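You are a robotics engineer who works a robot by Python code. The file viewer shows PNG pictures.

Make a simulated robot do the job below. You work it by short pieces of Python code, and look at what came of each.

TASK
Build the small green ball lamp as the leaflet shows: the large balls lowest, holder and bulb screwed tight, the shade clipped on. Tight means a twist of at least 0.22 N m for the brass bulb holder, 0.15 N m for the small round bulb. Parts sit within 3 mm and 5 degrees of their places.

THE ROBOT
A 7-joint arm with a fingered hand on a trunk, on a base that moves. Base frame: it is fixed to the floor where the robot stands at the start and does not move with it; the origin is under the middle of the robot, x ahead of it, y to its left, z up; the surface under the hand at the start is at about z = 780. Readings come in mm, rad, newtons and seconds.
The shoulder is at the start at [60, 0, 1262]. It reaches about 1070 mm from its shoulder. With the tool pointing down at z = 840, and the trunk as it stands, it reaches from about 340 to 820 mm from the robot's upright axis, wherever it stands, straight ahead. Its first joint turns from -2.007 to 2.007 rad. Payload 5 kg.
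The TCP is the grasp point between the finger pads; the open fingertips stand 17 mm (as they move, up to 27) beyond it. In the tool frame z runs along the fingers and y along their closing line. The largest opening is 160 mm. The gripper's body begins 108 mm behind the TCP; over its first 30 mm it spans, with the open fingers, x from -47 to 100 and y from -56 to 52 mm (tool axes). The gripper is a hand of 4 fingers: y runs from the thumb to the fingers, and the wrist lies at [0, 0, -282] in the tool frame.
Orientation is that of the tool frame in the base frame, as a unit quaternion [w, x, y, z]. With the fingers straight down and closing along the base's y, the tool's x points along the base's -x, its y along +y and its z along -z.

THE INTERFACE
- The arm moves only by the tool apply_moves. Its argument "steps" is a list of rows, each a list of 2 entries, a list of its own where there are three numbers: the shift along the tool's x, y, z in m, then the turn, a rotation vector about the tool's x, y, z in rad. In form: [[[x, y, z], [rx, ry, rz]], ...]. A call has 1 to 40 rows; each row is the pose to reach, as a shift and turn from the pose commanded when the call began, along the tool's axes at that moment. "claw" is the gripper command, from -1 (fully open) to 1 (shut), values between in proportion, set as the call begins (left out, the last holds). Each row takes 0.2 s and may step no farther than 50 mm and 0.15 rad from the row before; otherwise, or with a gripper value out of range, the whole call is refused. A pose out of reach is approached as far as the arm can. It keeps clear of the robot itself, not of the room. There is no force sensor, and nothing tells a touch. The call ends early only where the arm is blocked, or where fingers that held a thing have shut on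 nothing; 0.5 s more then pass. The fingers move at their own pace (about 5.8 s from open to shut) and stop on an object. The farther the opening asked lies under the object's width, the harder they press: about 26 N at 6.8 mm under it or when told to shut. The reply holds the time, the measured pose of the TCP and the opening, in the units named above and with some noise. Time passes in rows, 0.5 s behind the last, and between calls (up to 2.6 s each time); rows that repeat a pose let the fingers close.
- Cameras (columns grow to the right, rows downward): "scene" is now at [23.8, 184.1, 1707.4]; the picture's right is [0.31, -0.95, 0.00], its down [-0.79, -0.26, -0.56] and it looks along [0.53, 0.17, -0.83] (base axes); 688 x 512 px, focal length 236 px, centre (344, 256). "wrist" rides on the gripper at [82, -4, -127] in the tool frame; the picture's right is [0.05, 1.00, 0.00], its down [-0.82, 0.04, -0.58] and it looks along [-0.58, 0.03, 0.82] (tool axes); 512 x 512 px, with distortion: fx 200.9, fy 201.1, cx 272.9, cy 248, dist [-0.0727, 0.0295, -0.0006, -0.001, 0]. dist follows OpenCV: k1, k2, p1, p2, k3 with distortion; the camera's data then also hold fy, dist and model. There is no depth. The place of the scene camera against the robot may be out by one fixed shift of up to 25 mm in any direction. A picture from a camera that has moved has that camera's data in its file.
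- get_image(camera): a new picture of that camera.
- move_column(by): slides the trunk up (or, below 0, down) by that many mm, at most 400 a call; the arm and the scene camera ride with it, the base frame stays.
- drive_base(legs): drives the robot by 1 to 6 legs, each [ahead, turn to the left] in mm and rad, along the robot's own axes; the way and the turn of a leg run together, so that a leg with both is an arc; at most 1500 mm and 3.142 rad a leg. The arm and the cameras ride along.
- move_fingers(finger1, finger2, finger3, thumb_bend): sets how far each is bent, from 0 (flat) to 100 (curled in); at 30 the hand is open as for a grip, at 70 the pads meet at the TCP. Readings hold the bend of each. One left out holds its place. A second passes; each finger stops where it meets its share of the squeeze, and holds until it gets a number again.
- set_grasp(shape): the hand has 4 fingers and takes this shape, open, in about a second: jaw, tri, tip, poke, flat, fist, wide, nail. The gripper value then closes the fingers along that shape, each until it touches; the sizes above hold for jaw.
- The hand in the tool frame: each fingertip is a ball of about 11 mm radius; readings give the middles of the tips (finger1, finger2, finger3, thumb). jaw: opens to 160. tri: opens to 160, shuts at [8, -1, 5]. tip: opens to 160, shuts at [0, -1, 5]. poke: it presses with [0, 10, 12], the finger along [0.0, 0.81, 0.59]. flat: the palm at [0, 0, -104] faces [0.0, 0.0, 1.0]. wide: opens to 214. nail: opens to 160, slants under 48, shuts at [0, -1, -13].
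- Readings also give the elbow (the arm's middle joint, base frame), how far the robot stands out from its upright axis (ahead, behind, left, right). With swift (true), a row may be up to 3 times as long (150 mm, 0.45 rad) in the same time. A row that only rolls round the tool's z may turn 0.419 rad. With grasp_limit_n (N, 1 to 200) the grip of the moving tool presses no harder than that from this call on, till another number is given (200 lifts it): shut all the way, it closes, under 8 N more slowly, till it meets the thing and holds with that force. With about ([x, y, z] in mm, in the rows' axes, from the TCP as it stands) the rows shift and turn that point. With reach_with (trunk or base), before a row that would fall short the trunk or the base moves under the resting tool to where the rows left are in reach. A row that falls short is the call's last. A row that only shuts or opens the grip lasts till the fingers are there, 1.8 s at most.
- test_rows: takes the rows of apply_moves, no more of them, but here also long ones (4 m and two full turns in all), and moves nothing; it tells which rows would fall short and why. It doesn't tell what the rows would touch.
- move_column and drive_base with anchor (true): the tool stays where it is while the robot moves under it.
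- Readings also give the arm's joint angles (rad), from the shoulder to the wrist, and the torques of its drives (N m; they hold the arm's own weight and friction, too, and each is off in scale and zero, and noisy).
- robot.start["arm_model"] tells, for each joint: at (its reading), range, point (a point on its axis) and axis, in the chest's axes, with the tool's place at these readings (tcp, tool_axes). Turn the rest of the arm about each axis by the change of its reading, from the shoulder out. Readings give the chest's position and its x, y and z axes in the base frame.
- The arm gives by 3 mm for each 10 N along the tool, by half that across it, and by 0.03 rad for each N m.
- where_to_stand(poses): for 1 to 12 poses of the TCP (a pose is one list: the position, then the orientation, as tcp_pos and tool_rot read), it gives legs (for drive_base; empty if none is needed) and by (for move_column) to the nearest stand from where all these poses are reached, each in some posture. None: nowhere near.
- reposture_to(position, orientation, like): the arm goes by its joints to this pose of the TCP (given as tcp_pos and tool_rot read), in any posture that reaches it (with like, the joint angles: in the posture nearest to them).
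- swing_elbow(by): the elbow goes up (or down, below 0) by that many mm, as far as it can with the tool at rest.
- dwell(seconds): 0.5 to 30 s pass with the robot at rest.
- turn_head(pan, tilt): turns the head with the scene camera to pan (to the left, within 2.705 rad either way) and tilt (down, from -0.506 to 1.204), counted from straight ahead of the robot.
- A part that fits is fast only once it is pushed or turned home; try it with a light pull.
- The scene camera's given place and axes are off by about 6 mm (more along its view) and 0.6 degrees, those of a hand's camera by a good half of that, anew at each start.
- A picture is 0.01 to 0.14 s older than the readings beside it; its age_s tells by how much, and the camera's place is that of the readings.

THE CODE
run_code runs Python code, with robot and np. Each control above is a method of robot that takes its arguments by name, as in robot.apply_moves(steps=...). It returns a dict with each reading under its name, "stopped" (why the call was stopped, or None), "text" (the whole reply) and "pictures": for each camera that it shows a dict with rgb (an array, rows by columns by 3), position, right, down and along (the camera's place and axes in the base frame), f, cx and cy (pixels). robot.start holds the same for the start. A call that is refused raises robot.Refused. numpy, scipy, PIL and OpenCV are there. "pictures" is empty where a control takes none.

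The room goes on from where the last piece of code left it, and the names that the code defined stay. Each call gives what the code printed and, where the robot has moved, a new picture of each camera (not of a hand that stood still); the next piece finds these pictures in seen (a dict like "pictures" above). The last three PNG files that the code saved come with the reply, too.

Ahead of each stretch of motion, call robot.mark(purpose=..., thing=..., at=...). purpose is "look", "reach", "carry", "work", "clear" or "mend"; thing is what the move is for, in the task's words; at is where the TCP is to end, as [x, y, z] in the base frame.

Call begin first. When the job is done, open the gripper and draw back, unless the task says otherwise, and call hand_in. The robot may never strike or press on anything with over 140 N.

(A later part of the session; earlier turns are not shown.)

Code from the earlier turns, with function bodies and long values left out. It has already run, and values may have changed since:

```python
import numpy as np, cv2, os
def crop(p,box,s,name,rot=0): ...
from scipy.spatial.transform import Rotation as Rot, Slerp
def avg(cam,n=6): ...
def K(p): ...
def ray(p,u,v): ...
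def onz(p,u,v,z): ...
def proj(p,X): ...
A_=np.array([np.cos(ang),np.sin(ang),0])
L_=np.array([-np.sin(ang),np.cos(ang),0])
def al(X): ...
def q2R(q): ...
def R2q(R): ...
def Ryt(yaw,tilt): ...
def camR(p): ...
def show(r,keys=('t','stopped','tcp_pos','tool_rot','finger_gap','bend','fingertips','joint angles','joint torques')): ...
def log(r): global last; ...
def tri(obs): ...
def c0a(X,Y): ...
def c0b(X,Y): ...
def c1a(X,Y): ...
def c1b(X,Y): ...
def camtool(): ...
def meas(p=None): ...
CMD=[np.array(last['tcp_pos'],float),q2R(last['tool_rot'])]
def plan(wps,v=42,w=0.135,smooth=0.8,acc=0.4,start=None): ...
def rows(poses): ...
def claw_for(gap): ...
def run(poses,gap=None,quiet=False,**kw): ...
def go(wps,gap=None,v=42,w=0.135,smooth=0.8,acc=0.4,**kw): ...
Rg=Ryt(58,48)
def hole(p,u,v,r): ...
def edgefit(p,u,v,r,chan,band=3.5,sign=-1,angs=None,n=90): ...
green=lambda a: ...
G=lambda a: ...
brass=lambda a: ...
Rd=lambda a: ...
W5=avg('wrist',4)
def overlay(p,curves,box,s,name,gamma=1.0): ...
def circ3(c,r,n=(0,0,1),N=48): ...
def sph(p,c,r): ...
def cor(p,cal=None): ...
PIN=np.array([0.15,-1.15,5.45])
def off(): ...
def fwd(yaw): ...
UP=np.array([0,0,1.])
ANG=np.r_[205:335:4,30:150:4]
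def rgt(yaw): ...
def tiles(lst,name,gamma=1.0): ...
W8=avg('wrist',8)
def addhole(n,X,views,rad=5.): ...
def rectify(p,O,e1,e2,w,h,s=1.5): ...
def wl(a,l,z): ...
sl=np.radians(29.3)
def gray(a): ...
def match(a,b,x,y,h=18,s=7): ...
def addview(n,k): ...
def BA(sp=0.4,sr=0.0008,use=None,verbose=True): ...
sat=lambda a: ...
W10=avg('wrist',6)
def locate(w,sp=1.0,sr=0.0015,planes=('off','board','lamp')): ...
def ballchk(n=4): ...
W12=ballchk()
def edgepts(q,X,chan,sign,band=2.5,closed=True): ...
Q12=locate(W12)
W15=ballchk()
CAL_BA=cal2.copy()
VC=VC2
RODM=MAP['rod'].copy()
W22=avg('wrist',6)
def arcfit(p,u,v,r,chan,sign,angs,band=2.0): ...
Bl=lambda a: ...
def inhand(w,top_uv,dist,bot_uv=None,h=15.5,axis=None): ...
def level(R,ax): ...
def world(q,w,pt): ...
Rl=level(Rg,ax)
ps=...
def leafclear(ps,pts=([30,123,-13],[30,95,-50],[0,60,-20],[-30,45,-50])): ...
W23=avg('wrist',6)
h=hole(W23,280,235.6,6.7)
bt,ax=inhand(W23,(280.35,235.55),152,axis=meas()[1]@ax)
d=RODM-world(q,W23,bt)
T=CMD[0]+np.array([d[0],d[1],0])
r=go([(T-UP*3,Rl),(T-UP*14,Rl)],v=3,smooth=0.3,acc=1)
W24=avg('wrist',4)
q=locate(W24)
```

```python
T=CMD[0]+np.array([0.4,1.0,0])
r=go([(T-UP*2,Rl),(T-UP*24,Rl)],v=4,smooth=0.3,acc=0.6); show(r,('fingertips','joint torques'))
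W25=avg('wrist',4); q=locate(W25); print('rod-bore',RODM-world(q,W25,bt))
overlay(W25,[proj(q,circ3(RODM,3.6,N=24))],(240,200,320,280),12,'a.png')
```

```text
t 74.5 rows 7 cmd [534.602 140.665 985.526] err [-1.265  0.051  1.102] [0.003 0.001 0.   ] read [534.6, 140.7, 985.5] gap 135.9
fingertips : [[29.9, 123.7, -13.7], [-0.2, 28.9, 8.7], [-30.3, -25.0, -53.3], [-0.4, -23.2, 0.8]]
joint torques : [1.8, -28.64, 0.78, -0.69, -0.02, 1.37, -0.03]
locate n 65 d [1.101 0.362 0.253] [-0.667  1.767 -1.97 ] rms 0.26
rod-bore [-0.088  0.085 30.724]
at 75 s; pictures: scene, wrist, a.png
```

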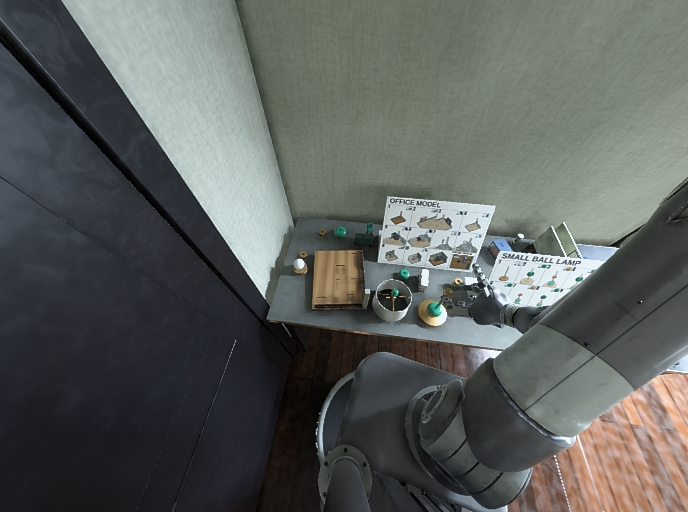

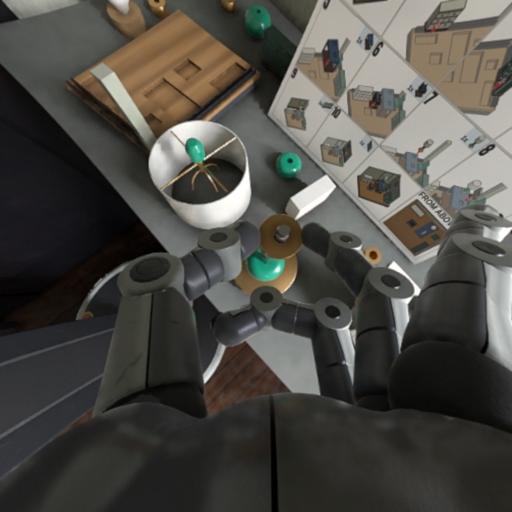

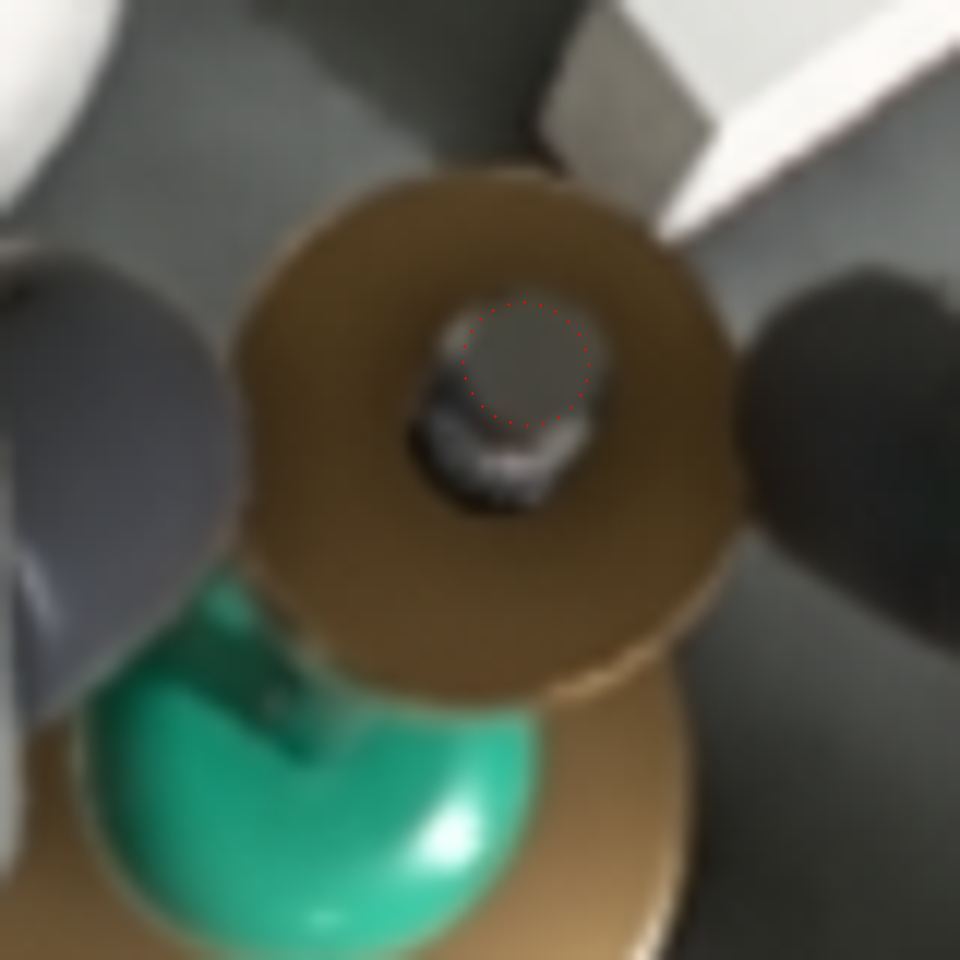

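```python
r=go([(CMD[0]+rgt(58)*1.4-UP*120.5,Rl)],v=11,acc=0.25); show(r,('fingertips','joint torques'))
W26=avg('wrist',3)
robot.mark(purpose='clear',thing='spacer',at=CMD[0].tolist())
r=log(robot.move_fingers(finger2=52,thumb_bend=52)); show(r,('bend','fingertips','joint torques'))
W27=avg('wrist',3); S27=avg('scene',3)
tiles([(W26,280,238,40,8),(W27,280,238,40,8)],'a.png'); crop(S27,(410,260,510,335),12,'b.png')
tiles([(W8,285,115,40,8),(W10,280,75,40,8)],'c.png',0.55)
```

```text
t 77.6 rows 14 cmd [535.79  139.923 865.026] err [-2.577 -0.4    1.505] [ 0.005  0.003 -0.   ] read [534.7, 139.8, 866.8] gap 135.5
fingertips : [[29.9, 123.7, -13.7], [-0.3, 29.9, 8.4], [-30.3, -25.0, -53.3], [0.1, -21.7, 6.4]]
joint torques : [1.21, -35.05, 1.67, -0.43, 0.43, 1.95, -0.03]
bend : [1.0, 52.0, 100.0, 52.0]
fingertips : [[29.9, 123.7, -13.7], [0.1, 45.7, 7.2], [-30.3, -25.0, -53.3], [-0.2, -48.9, 4.5]]
joint torques : [1.36, -33.7, 0.84, 0.95, -0.18, 1.33, -0.04]
at 79 s; pictures: scene, wrist, a.png, b.png, c.png
```

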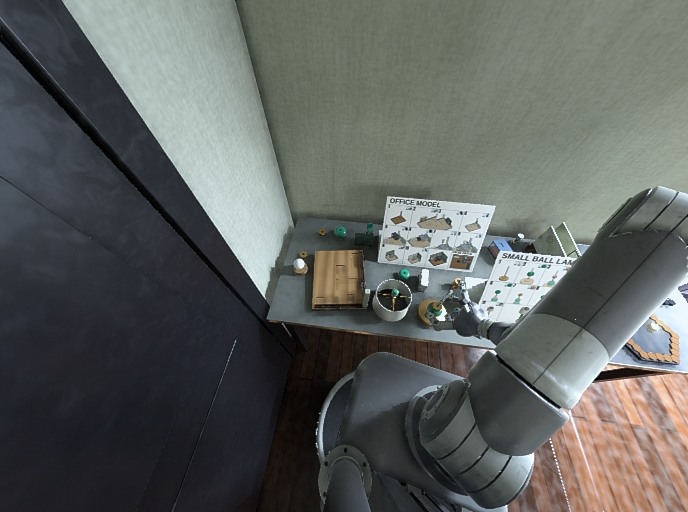

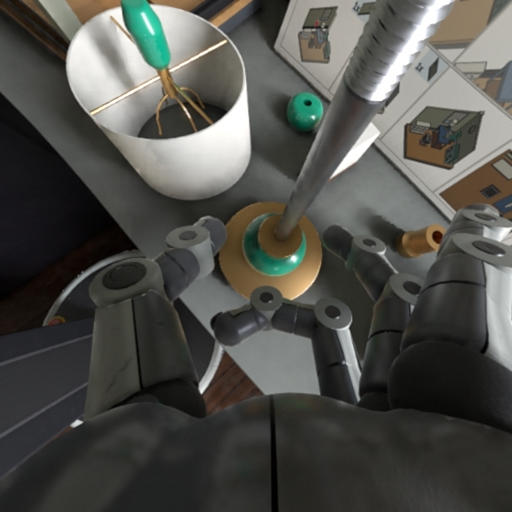

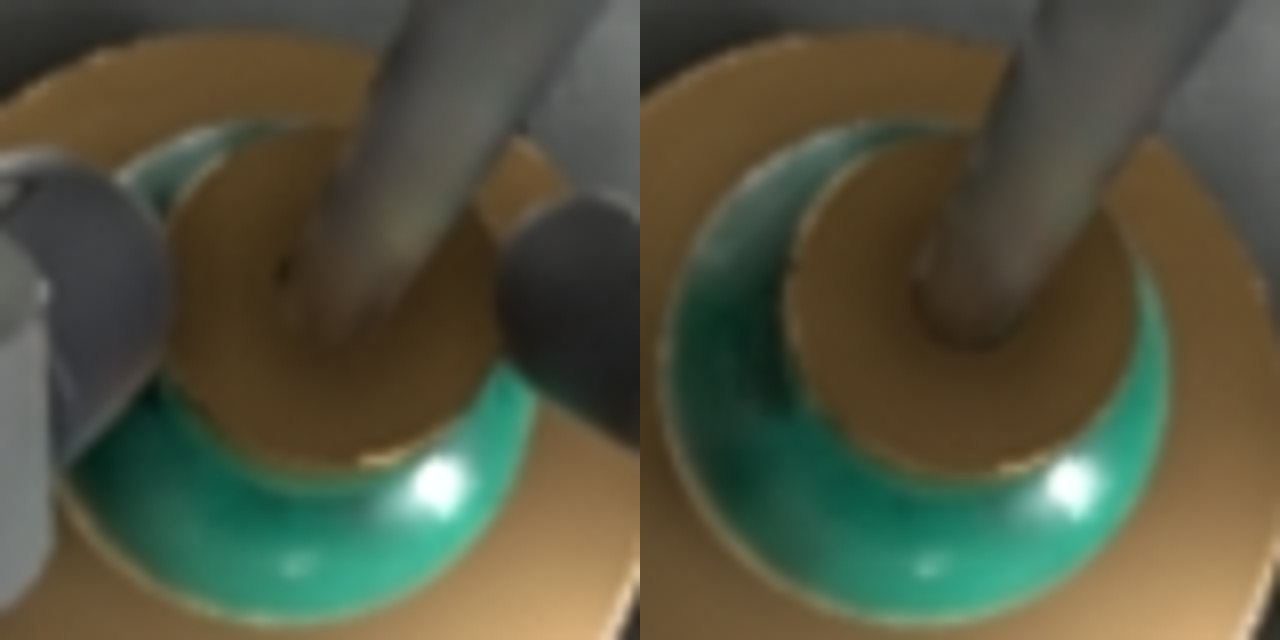

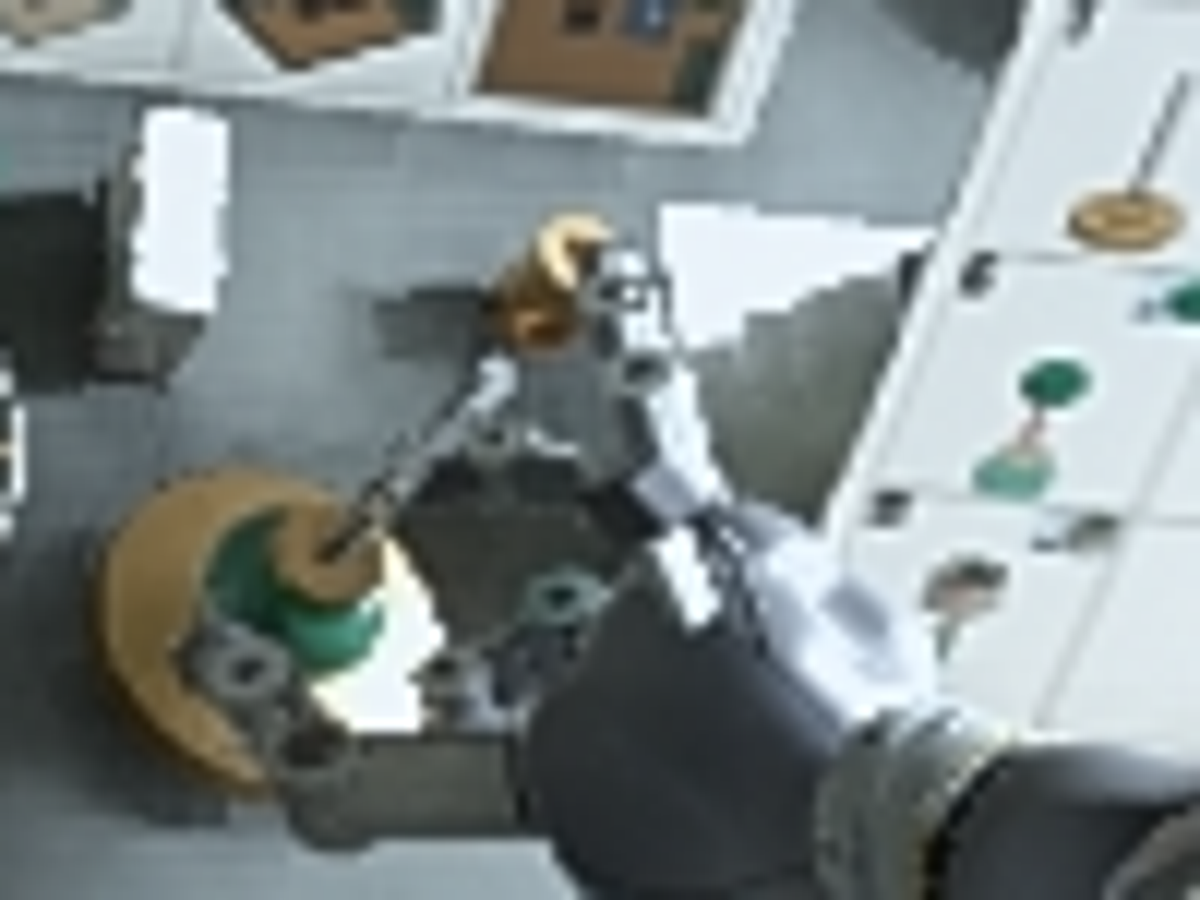

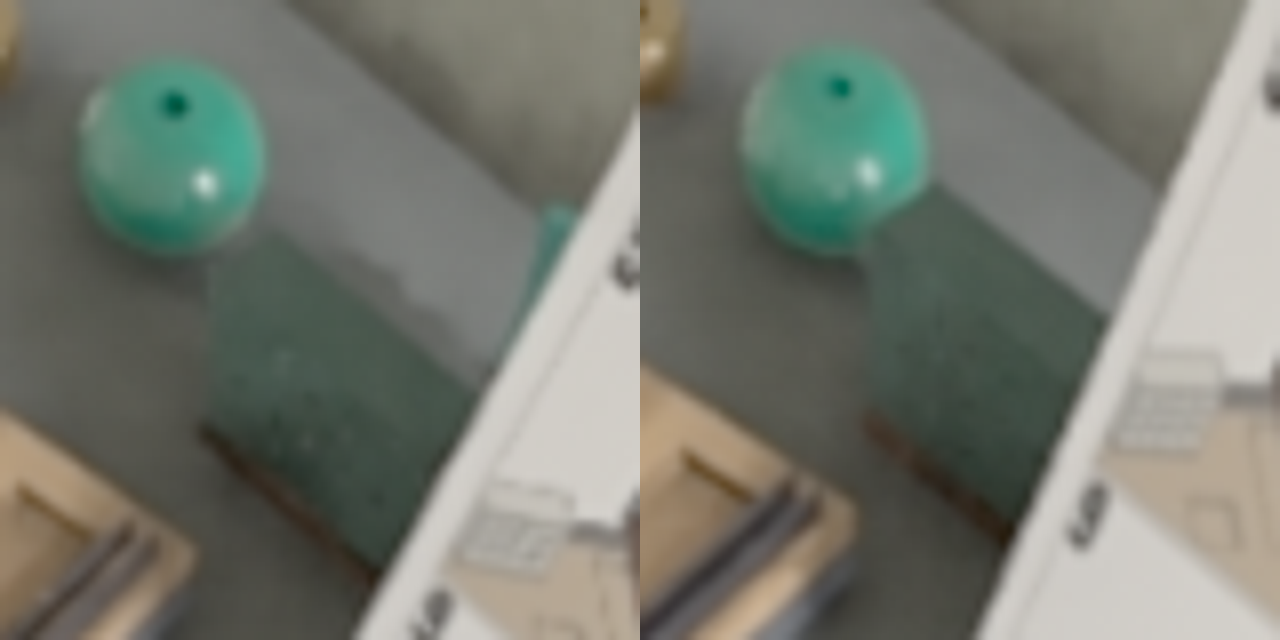

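```python
tc,Rc=camtool(); PT=dict(W5); PT.update(position=tc,right=Rc[:,0],down=Rc[:,1],along=Rc[:,2]); PTc=cor(PT)
def onx(u,v,x):
    d=ray(PTc,u,v); return PTc['position']+d*(x-PTc['position'][0])/d[0]
J=dict(f2d=onx(370,242,11),f2m=onx(411,287,12),td=onx(185.5,235,14),tm=onx(122,274,15),f1d=onx(485,216,41),f1m=onx(489,247,42),f3d=onx(266,297,-19),f3m=onx(332,311.5,-18))
for k,v in J.items(): print(k,v)
def chain(x,pts,r):
    out=[]
    for a,b in zip(pts[:-1],pts[1:]):
        for t in np.linspace(0,1,5): out.append([x,*(np.array(a)*(1-t)+np.array(b)*t),r if len(out) else r-2.5])
    return out
def handmodel(dy=0):
    S=chain(0,[(46.7-dy,6.8),J['f2d'][1:]-[dy*.9,0],J['f2m'][1:]-[dy*.7,0],(42,-115)],13.5)+chain(0,[(-49+dy,4),J['td'][1:]+[dy*.9,0],J['tm'][1:]+[dy*.7,0],(-42,-115)],16)
    S+=chain(30,[(123.7,-13.7),J['f1d'][1:],J['f1m'][1:],(42,-115)],13.5)+chain(-30,[(-25,-53),J['f3d'][1:],J['f3m'][1:],(42,-115)],13.5)
    for x in (-32,0,32):
        for y in (-38,0,34):
            for z in (-124,-155): S.append([x,y,z,19])
    S+=[[85,-4,-135,25],[0,0,-200,52],[0,0,-250,52],[0,0,-290,58]]
    return np.array(S)
print('cab',al(onz(VC['W8'],245+200/8-.5,75+430/8-.5,783)),al(onz(VC['W10'],240+(862-640)/8-.5,35+430/8-.5,783)))
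for z in (835,845): print(z,al(onz(VC['W10'],240+(935-640)/8-.5,35+182/8-.5,z)),al(onz(VC['W10'],240+(866-640)/8-.5,35+222/8-.5,z)))
print('bulb',tri([(VC['W8'],125+200/8-.5,60+262/8-.5),(VC['W3'],184,350)]))
Q27=cor(W27,CAL_BA); Q15=cor(W15,CAL_BA)
print('box',al(onz(Q15,328,178,783)),tri([(Q12,337.5,171),(VC['W2'],365.8,210)]),tri([(Q12,313,214),(VC['W2'],328.8,205)]),tri([(Q12,299,196),(VC['W2'],334.3,193.2)]),tri([(Q12,347.5,182.5),(VC['W2'],360.3,220.8)]))
print('knob',tri([(Q12,198,145),(VC['W2'],329.5,105.5)]),'hub',tri([(Q12,205,163),(VC['W2'],323.5,115.5)]),'holder',tri([(Q12,390.3,254),(VC['W2'],324.34,268.54),(Q27,437.5,236)]))
```

```text
f2d [ 11.     62.128 -16.584]
f2m [ 12.     66.414 -58.263]
td [ 14.    -56.195 -22.778]
tm [ 15.    -72.544 -59.917]
f1d [ 41.    109.421 -32.839]
f1m [ 42.     79.918 -65.294]
f3d [-19.     -5.448 -40.182]
f3m [-18.     34.606 -50.813]
cab [863.234 362.002 783.   ] [860.582 360.127 783.   ]
835 [894.396 366.127 835.   ] [868.654 367.591 835.   ]
845 [883.439 355.215 845.   ] [858.455 356.637 845.   ]
bulb (array([545.679, 723.644, 833.305]), array([-0.136, -0.028,  0.253, -0.079]))
box [653.933  40.625 783.   ] (array([695.092, 215.538, 850.091]), array([ 0.443,  0.166, -0.003, -0.361])) (array([634.936, 185.484, 814.717]), array([-1.559, -0.744, -0.023,  1.316])) (array([620.237, 209.155, 848.622]), array([ 0.645,  0.127, -0.115, -0.483])) (array([699.375, 192.24 , 847.388]), array([ 0.507,  0.235,  0.029, -0.416]))
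knob (array([522.905, 301.091, 917.111]), array([ 0.419, -0.136, -0.251, -0.236])) hub (array([522.258, 297.74 , 887.693]), array([ 1.17 , -0.431, -0.746, -0.65 ])) holder (array([701.489,  64.142, 827.696]), array([ 0.085,  0.752,  0.201, -0.123, -0.012, -0.591]))
at 79 s; pictures: none, as the robot has not moved
```

```python
def dcyl(P,c,r,top):
    a=np.hypot(P[:,0]-c[0],P[:,1]-c[1])-r; b=P[:,2]-top
    return np.where((a<0)&(b<0),np.maximum(a,b),np.hypot(a.clip(0),b.clip(0)))
def dbox(P,c,yaw,ha,hl,top):
    d=P-np.array([c[0],c[1],0]); Q=np.c_[abs(d@fwd(yaw))-ha,abs(d@rgt(yaw))-hl,P[:,2]-top]
    return np.linalg.norm(Q.clip(0),axis=1)+np.minimum(Q.max(1),0)
def dleaf(P,a0,l0,l1):
    a,l,z=P@A_,P@L_,P[:,2]; s=np.clip((a-a0)*np.sin(sl)+(z-788)*np.cos(sl),0,300)
    return np.linalg.norm([a-a0-s*np.sin(sl),z-788-s*np.cos(sl),l-np.clip(l,l0,l1)],axis=0)
OB=dict(cab=lambda P:dbox(P,wl(876,317.5,0),12.8,16,46,842),chair=lambda P:dbox(P,wl(938,297,0),12.8,23,18,845),
 wbox=lambda P:dbox(P,(659.5,200),5,38,13,850),board=lambda P:dbox(P,(557.5,541.5),21.7,139,110,809),post=lambda P:dcyl(P,(471,400),14,947),
 shade=lambda P:dcyl(P,(523,301),70,880),knob=lambda P:dcyl(P,(523,301),12,920),bulb=lambda P:dcyl(P,(545.7,723.6),24,860),stand=lambda P:dcyl(P,(545.7,723.6),34,810),
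 holder=lambda P:dcyl(P,(701.5,64),16,832),leafL=lambda P:dleaf(P,555,-563,-143),leafO=lambda P:dleaf(P,766,-177,243),wallL=lambda P:712-P@L_,wallB=lambda P:1030-P@A_,
 rod=lambda P:dcyl(P,RODM,6,1003),stack=lambda P:dcyl(P,RODM,30,STACK),foot=lambda P:dcyl(P,RODM,58,803),
 s1=lambda P:dcyl(P,(770,710),17,800),s2=lambda P:dcyl(P,(617,740.5),17,800),b2=lambda P:dcyl(P,(797,622),29,818),b3=lambda P:dcyl(P,(672,281),23,813),b4=lambda P:dcyl(P,(575.5,-246),23,813))
STACK=866
def clear(p,R,skip=(),HM=None):
    HM=handmodel() if HM is None else HM; P=p+HM[:,:3]@R.T
    return sorted((round(float((f(P)-HM[:,3]).min())),k) for k,f in OB.items() if k not in skip)[:2]
def pathclear(ps,skip=(),HM=None):
    HM=handmodel() if HM is None else HM
    return [clear(p,R,skip,HM)[0] for p,R in ps]
def reachd(p,R):
    w=p-282*R[:,2]; return round(float(np.hypot(np.hypot(w[0]-88,w[1]-171)-60,w[2]-1262)))
for n,X,dy,tl in [('b2',(797,622,798),0,(48,30)),('s1',(770,710,795),8,(48,30)),('s2',(617,740.5,795),8,(48,30,20)),('b3',(672,281,797),4,(30,15,0))]:
    for t in tl:
        print(n,t)
        for y in range(-45,125,15):
            R=Ryt(y,t); p=np.array(X)-R@PIN; c=clear(p,R,(n,) if n=='b2' else (n,'b2'),handmodel(dy))
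            if c[0][0]>0: print('   ',y,c,reachd(p,R))
```

```text
b2 48
    -45 [(6, 's1'), (13, 'board')] 807
    -30 [(12, 'cab'), (15, 's1')] 755
b2 30
    -45 [(10, 'board'), (21, 'cab')] 790
    -30 [(2, 'cab'), (22, 'board')] 754
s1 48
    -15 [(23, 'board'), (31, 'wallL')] 752
    0 [(21, 'board'), (24, 'cab')] 709
    15 [(25, 'board'), (30, 'cab')] 676
    30 [(30, 'board'), (51, 'cab')] 658
    45 [(30, 'board'), (39, 'wallB')] 658
    60 [(15, 'wallB'), (30, 'board')] 674
s1 30
    -45 [(8, 'wallL'), (11, 'board')] 832
    -30 [(26, 'board'), (33, 'wallL')] 796
    -15 [(29, 'cab'), (45, 'board')] 763
    0 [(22, 'cab'), (46, 'board')] 734
    15 [(38, 'cab'), (51, 'board')] 713
    30 [(54, 'board'), (58, 'wallB')] 702
    45 [(31, 'wallB'), (53, 'board')] 702
    60 [(8, 'wallB'), (53, 'board')] 712
s2 48
s2 30
s2 20
b3 30
b3 15
b3 0
at 79 s; pictures: none, as the robot has not moved
```

```python
Rb=Ryt(-33,48); B2=np.array([797,622,798.])
print(clear(B2-Rb@PIN,Rb,('b2',)),reachd(B2-Rb@PIN,Rb))
Th=B2-Rb@PIN+UP*85-fwd(-33)*12
ps=plan([(CMD[0]-fwd(58)*20+UP*60,Rl),(CMD[0]-fwd(58)*15+UP*200,Rg),([600,260,1085],Ryt(42,48)),([720,520,1040],Ryt(-8,48)),(Th,Rb)],v=42,acc=0.35)
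pc=pathclear(ps); print(len(ps),pc)
t=robot.test_rows(steps=rows(ps+[(B2-Rb@PIN,Rb)]))['text']; print(t)
if min(pc)[0]>5 and t.startswith('every'):
    robot.mark(purpose='reach',thing='large ball',at=(B2-Rb@PIN).tolist())
    r=run(ps); show(r,('joint angles','chest position'))
    W28=avg('wrist',4); crop(W28,(0,0,512,512),2.5,'a.png')
```

```text
[(13, 's1'), (17, 'board')] 765
23 [(7, 'stack'), (26, 'stack'), (30, 'rod'), (30, 'rod'), (32, 'rod'), (48, 'rod'), (61, 'rod'), (65, 'rod'), (79, 'rod'), (99, 'rod'), (122, 'rod'), (148, 'rod'), (154, 'leafO'), (135, 'leafO'), (116, 'leafO'), (99, 'leafO'), (90, 'leafO'), (87, 'leafO'), (77, 'leafO'), (70, 'leafO'), (64, 'cab'), (50, 'cab'), (46, 'cab')]
every row is in reach
fingertips at the last pose, as now bent (base frame): [[732.0, 515.0, 834.0], [770.0, 583.0, 797.0], [755.0, 677.0, 815.0], [821.0, 663.0, 799.0]]
t 85.3 rows 23 cmd [782.829 629.832 886.535] err [-3.049 -1.074  1.043] [-0.001  0.007 -0.002] read [778.3, 628.6, 887.5] gap 161.7
joint angles : [-0.944, 1.45, -0.216, 0.749, 2.747, -1.23, 0.71]
chest position : [87.2, 171.2, 1260.4]
at 85 s; pictures: scene, wrist, a.png
```

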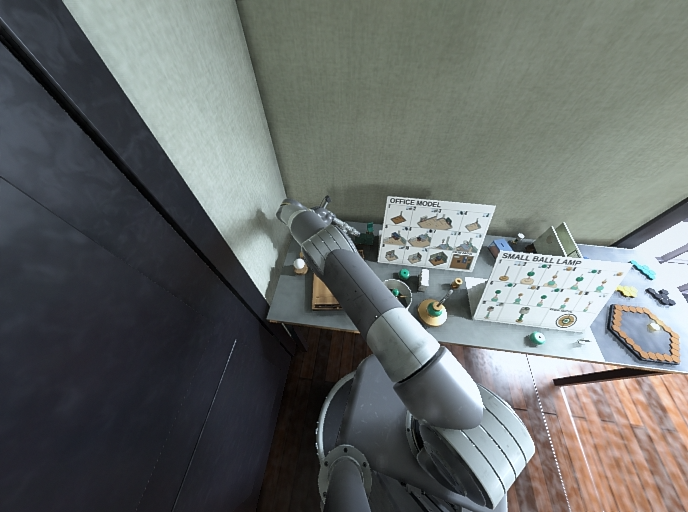

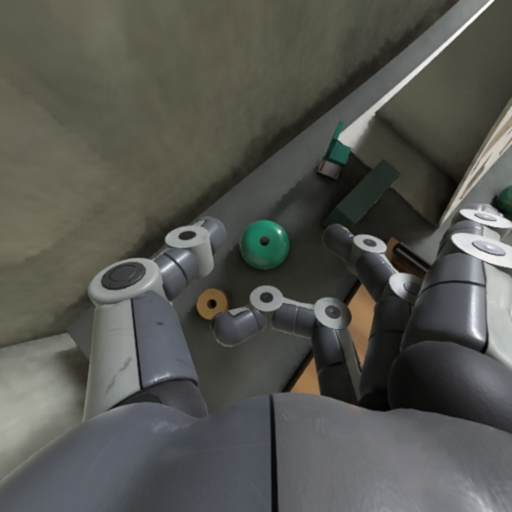

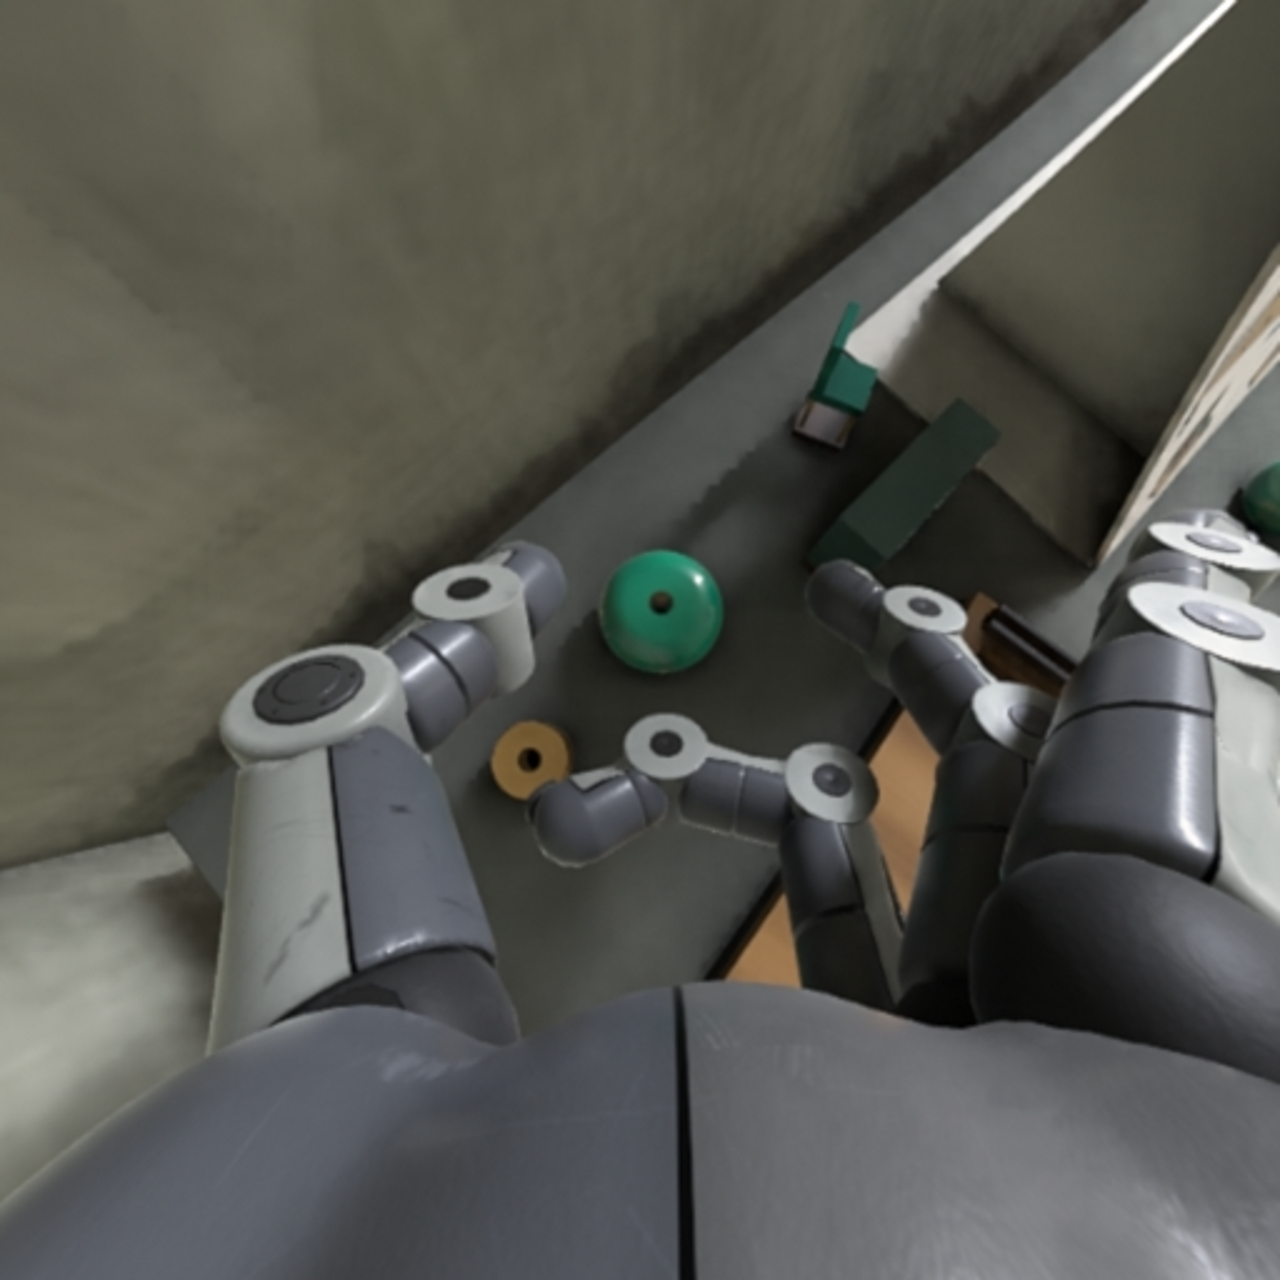

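```python
e=edgefit(W28,264.3,244.3,24.5,G); print(e[:2]); q=cor(W28)
X=onz(q,*e[0][:2],797); print(X,'radius',np.linalg.norm(X-q['position'])*np.sin(np.arctan(e[0][2]/201)))
for u,v in [(354.5,223),(336,207.5),(399,174),(383,159.5)]: print(al(onz(q,u,v,842)))
T=X+UP*1.5-Rb@PIN+off()-rgt(-33)*1.5
ps=plan([(T+UP*25-fwd(-33)*4,Rb),(T,Rb)],v=20,acc=0.4); print(pathclear(ps,('b2',)))
r=run(ps); show(r,('joint angles','joint torques','chest position'))
W29=avg('wrist',4); e=edgefit(W29,276,237,38.6,G,angs=ANG); print(e[:2],hole(W29,e[0][0]+1.3,e[0][1]-7,7.7))
crop(W29,(150,130,450,350),4.4,'a.png',)
```

```text
(array([263.921, 244.374,  24.572]), np.float64(0.7972622066451146))
[798.806 627.798 797.   ] radius 29.291996082849096
[862.957 359.367 842.   ]
[887.633 361.119 842.   ]
[865.428 276.1   842.   ]
[889.72  275.677 842.   ]
[(41, 'cab'), (33, 'cab'), (29, 'cab'), (18, 'cab'), (11, 'cab'), (6, 's1')]
t 86.8 rows 6 cmd [798.565 631.425 800.992] err [-4.548 -0.403 20.962] [0.001 0.006 0.003] read [793.2, 633.4, 821.6] gap 161.7
joint angles : [-0.843, 1.778, 0.056, 0.236, 2.581, -1.426, 0.679]
joint torques : [0.9, -53.68, 0.02, -7.2, -1.47, -1.06, 0.03]
chest position : [87.1, 170.5, 1263.2]
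(array([275.813, 238.419,  34.089]), np.float64(0.23947006718073618)) (277.05377197265625, 232.4508819580078, array([13.392, 13.97 ]))
at 87 s; pictures: scene, wrist, a.png
```

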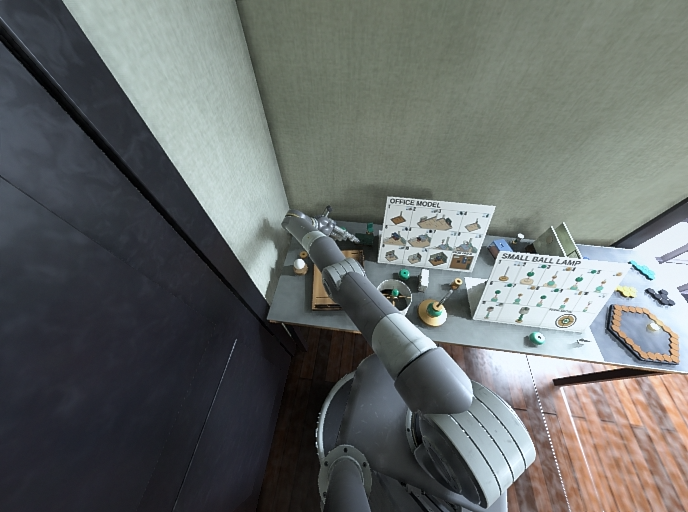

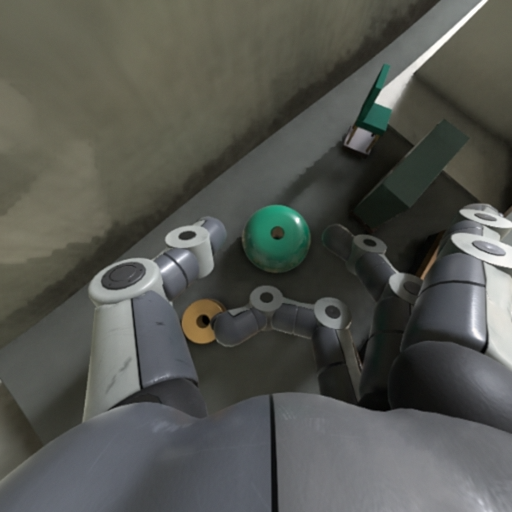

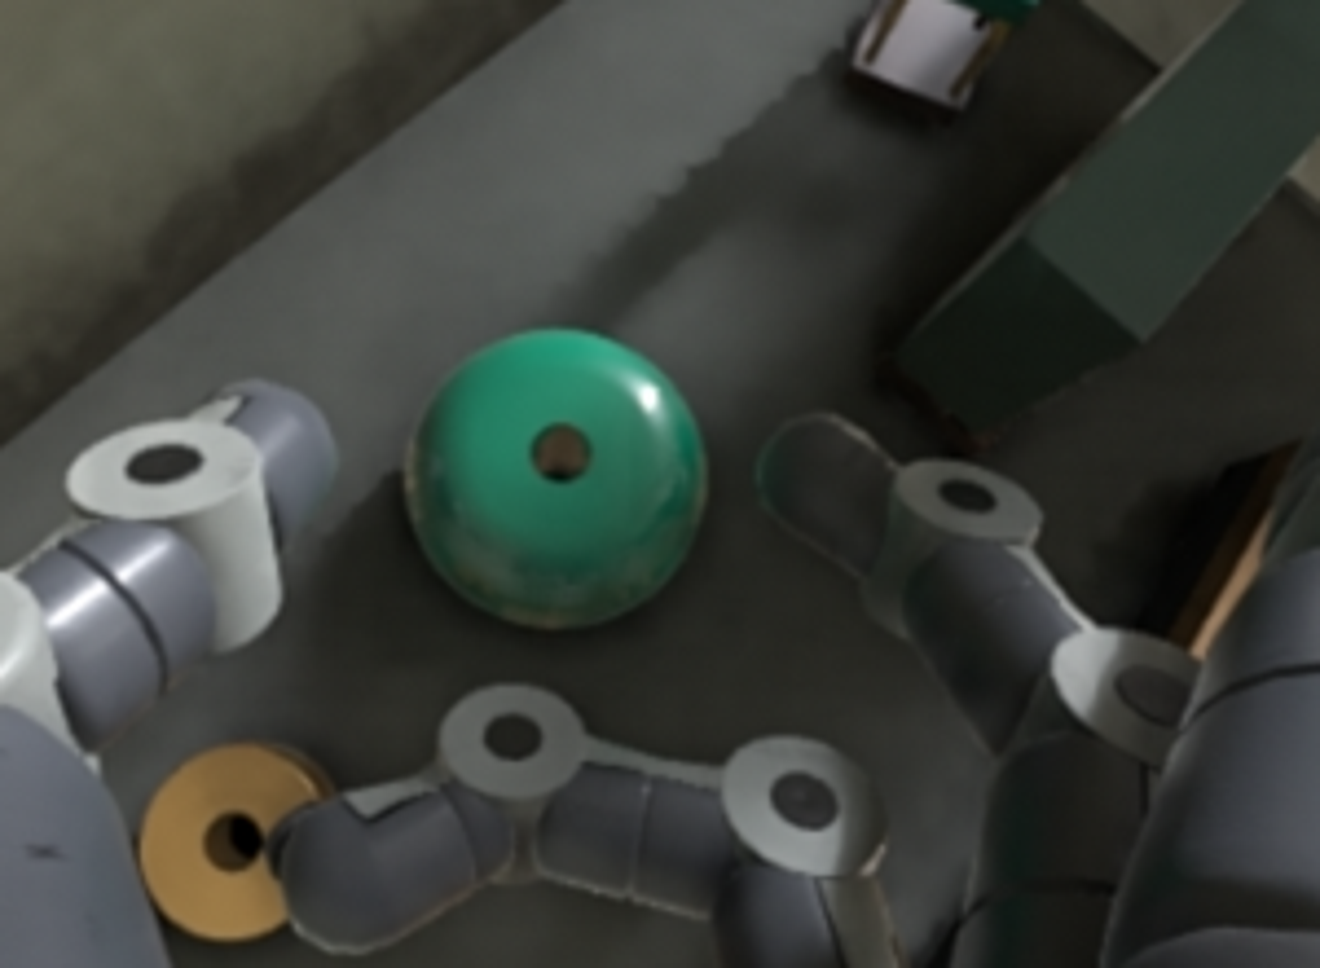

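```python
print(r['text'])
t=robot.test_rows(steps=[[[0,0,0],[0,0,0]]]); print(t['text'])
pm,Rm=meas(); print(pm, [pm+Rm@np.array(f) for f in r['fingertips']])
X=onz(cor(W29),*e[0][:2],797); print(X,'to go',X+UP*1.5-Rm@PIN-rgt(-33)*1.5-pm)
```

```text
t: 86.8
tcp_pos: [793.2, 633.4, 821.6]
tool_rot: [0.116, 0.877, -0.258, 0.387]
finger_gap: 161.7
shape: fingers
bend: [1.0, 52.0, 100.0, 52.0]
fingertips: [[29.9, 123.7, -13.7], [0.0, 46.3, 7.0], [-30.3, -25.0, -53.3], [0.1, -48.7, 4.1]]
joint angles: [-0.843, 1.778, 0.056, 0.236, 2.581, -1.426, 0.679]
joint torques: [0.9, -53.68, 0.02, -7.2, -1.47, -1.06, 0.03]
elbow: [382.3, 459.2, 1145.9]
out of reach, approached as far as the arm can: row 5 (row 5: the arm is stretched; short by 13.0 mm and 0.0 rad)
joints allow a turn about the tool's z of: [0.349, -3.665]
trunk travel left (down, up): [-872.0, 118.0]
robot x, y, heading: [83.4, 167.8, 0.031]
stands out: [773.0, 302.0, 619.0, 345.0]
chest position: [87.1, 170.5, 1263.2]
chest axes: [[0.9995, 0.0322, -0.0002], [-0.0322, 0.9995, -0.0003], [0.0002, 0.0004, 1.0]]
head pan, tilt: [0.318, 0.981]
every row is in reach
fingertips at the last pose, as now bent (base frame): [[734.0, 523.0, 854.0], [772.0, 591.0, 818.0], [757.0, 686.0, 836.0], [822.0, 672.0, 820.0]]
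[794.018 631.022 821.955] [array([735.341, 521.748, 853.569]), array([773.242, 589.311, 817.348]), array([757.352, 684.499, 835.366]), array([823.039, 670.245, 819.159])]
[798.989 626.281 797.   ] to go [  1.698  -2.201 -19.895]
at 87 s; pictures: scene, wrist
```

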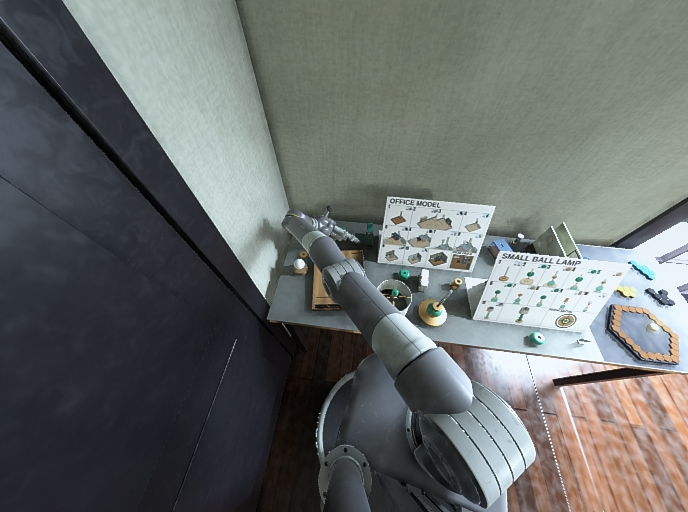

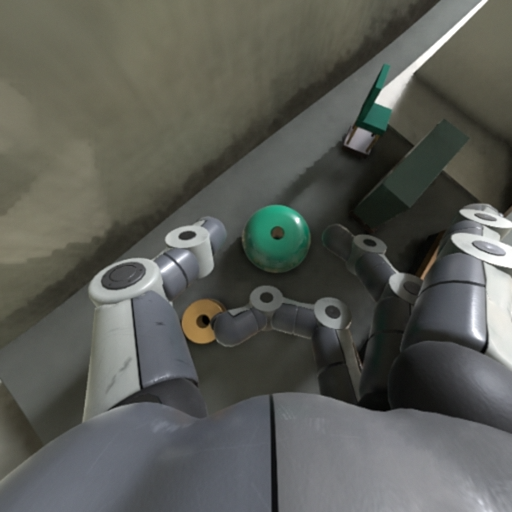

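```python
_run=run
def run(poses,gap=None,quiet=False,**kw):
    r=_run(poses,gap,quiet,**kw)
    if 'out of reach' in r['text']:
        print('SHORT',[l for l in r['text'].split('\n') if 'reach' in l]); CMD[0],CMD[1]=meas()
    return r
r=log(robot.move_column(by=-20)); show(r,('stopped','tcp_pos','joint angles','joint torques','chest position'))
CMD[0]=meas()[0]+np.array([2,0,0]); print(meas()[0])
W30=avg('wrist',4); e=edgefit(W30,276,235,38.6,G,angs=ANG); print(e[:2],hole(W30,e[0][0]+1.3,e[0][1]-7,7.7))
crop(W30,(150,130,450,350),4.4,'a.png',)
```

```text
stopped : None
tcp_pos : [792.6, 633.6, 802.6]
joint angles : [-0.84, 1.768, 0.079, 0.255, 2.555, -1.422, 0.689]
joint torques : [1.22, -52.57, 0.22, -7.55, -1.44, -1.05, 0.01]
chest position : [86.9, 171.5, 1241.9]
[793.42  632.943 803.184]
(array([277.571, 231.985,  38.223]), np.float64(0.575433337422255)) (279.0582275390625, 224.51950073242188, array([15.251, 16.003]))
at 88 s; pictures: scene, wrist, a.png
```

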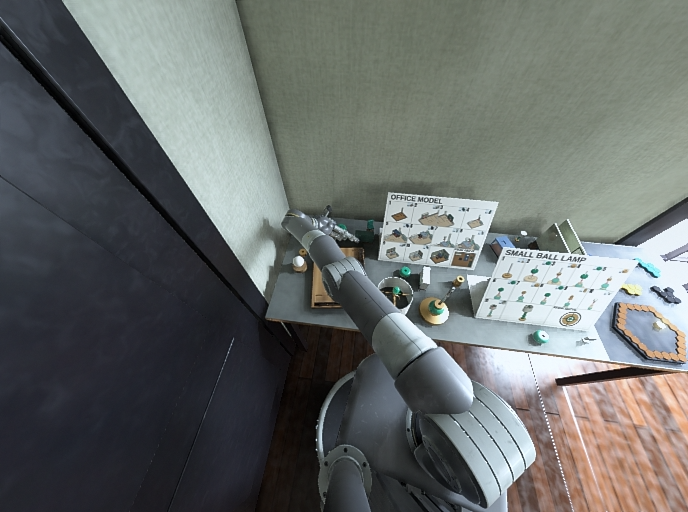

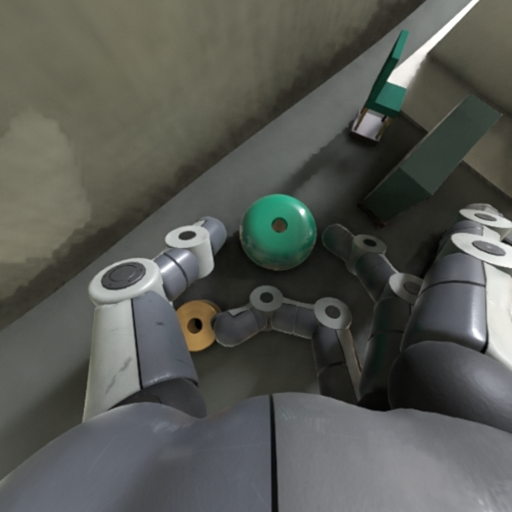

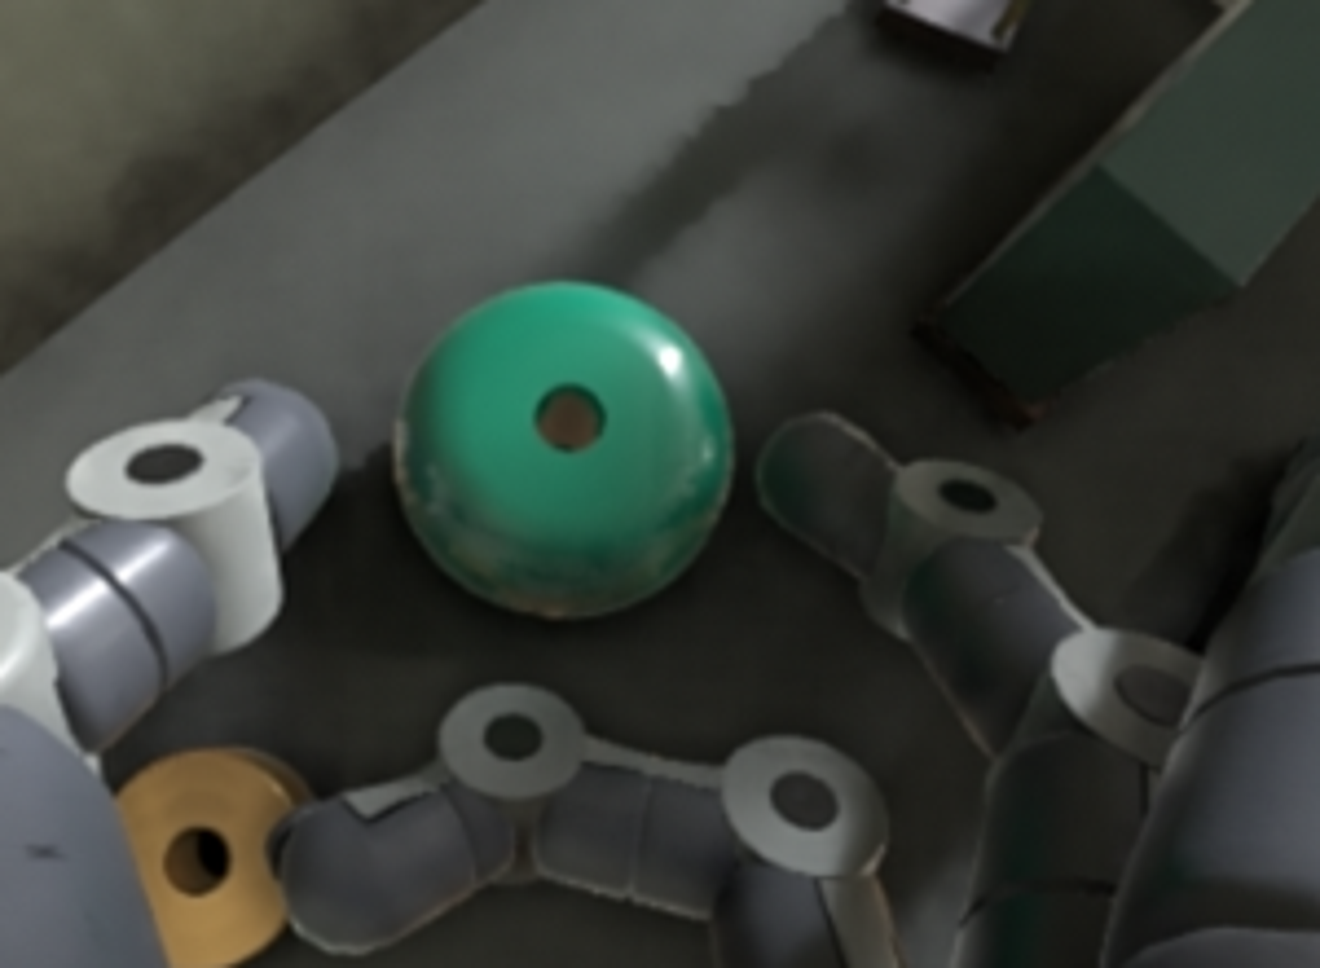

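```python
Rb2=Rot.from_euler('z',0.7,degrees=True).as_matrix()@CMD[1]
r=go([(CMD[0]+fwd(-33)*4.2+rgt(-33)*1.0-UP*1.2,Rb2)],v=3,acc=1); show(r,('joint angles',))
W31=avg('wrist',4); e=edgefit(W31,276,237,38.6,G,angs=ANG); h31=hole(W31,e[0][0]+1.3,e[0][1]-7,7.7); print(e[:2],h31)
if abs(e[0][1]-237)<1.8:
    r=log(robot.move_fingers(finger2=59,thumb_bend=59)); show(r,('bend','fingertips'))
W32=avg('wrist',4); e=edgefit(W32,281,237,38.6,G,angs=ANG); h32=hole(W32,e[0][0]+2.3,e[0][1]-7,7.7); print(e[:2],h32)
tiles([(W31,277,237,55,6),(W32,277,237,55,6)],'a.png')
```

```text
t 88.6 rows 2 cmd [798.397 629.816 801.984] err [-1.655 -1.914 -1.213] [ 0.002 -0.005 -0.001] read [794.5, 629.4, 801.9] gap 161.7
joint angles : [-0.836, 1.703, 0.051, 0.391, 2.522, -1.356, 0.728]
(array([275.426, 236.867,  38.976]), np.float64(0.5513170079521127)) (276.6355285644531, 229.58029174804688, array([15.534, 16.307]))
bend : [1.0, 55.0, 100.0, 59.0]
fingertips : [[29.9, 123.7, -13.7], [0.5, 40.0, 6.9], [-30.3, -25.0, -53.3], [0.0, -34.5, 3.3]]
(array([279.82 , 237.402,  38.942]), np.float64(0.40821156411379955)) (282.08673095703125, 230.18553161621094, array([15.722, 16.211]))
at 90 s; pictures: scene, wrist, a.png
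```

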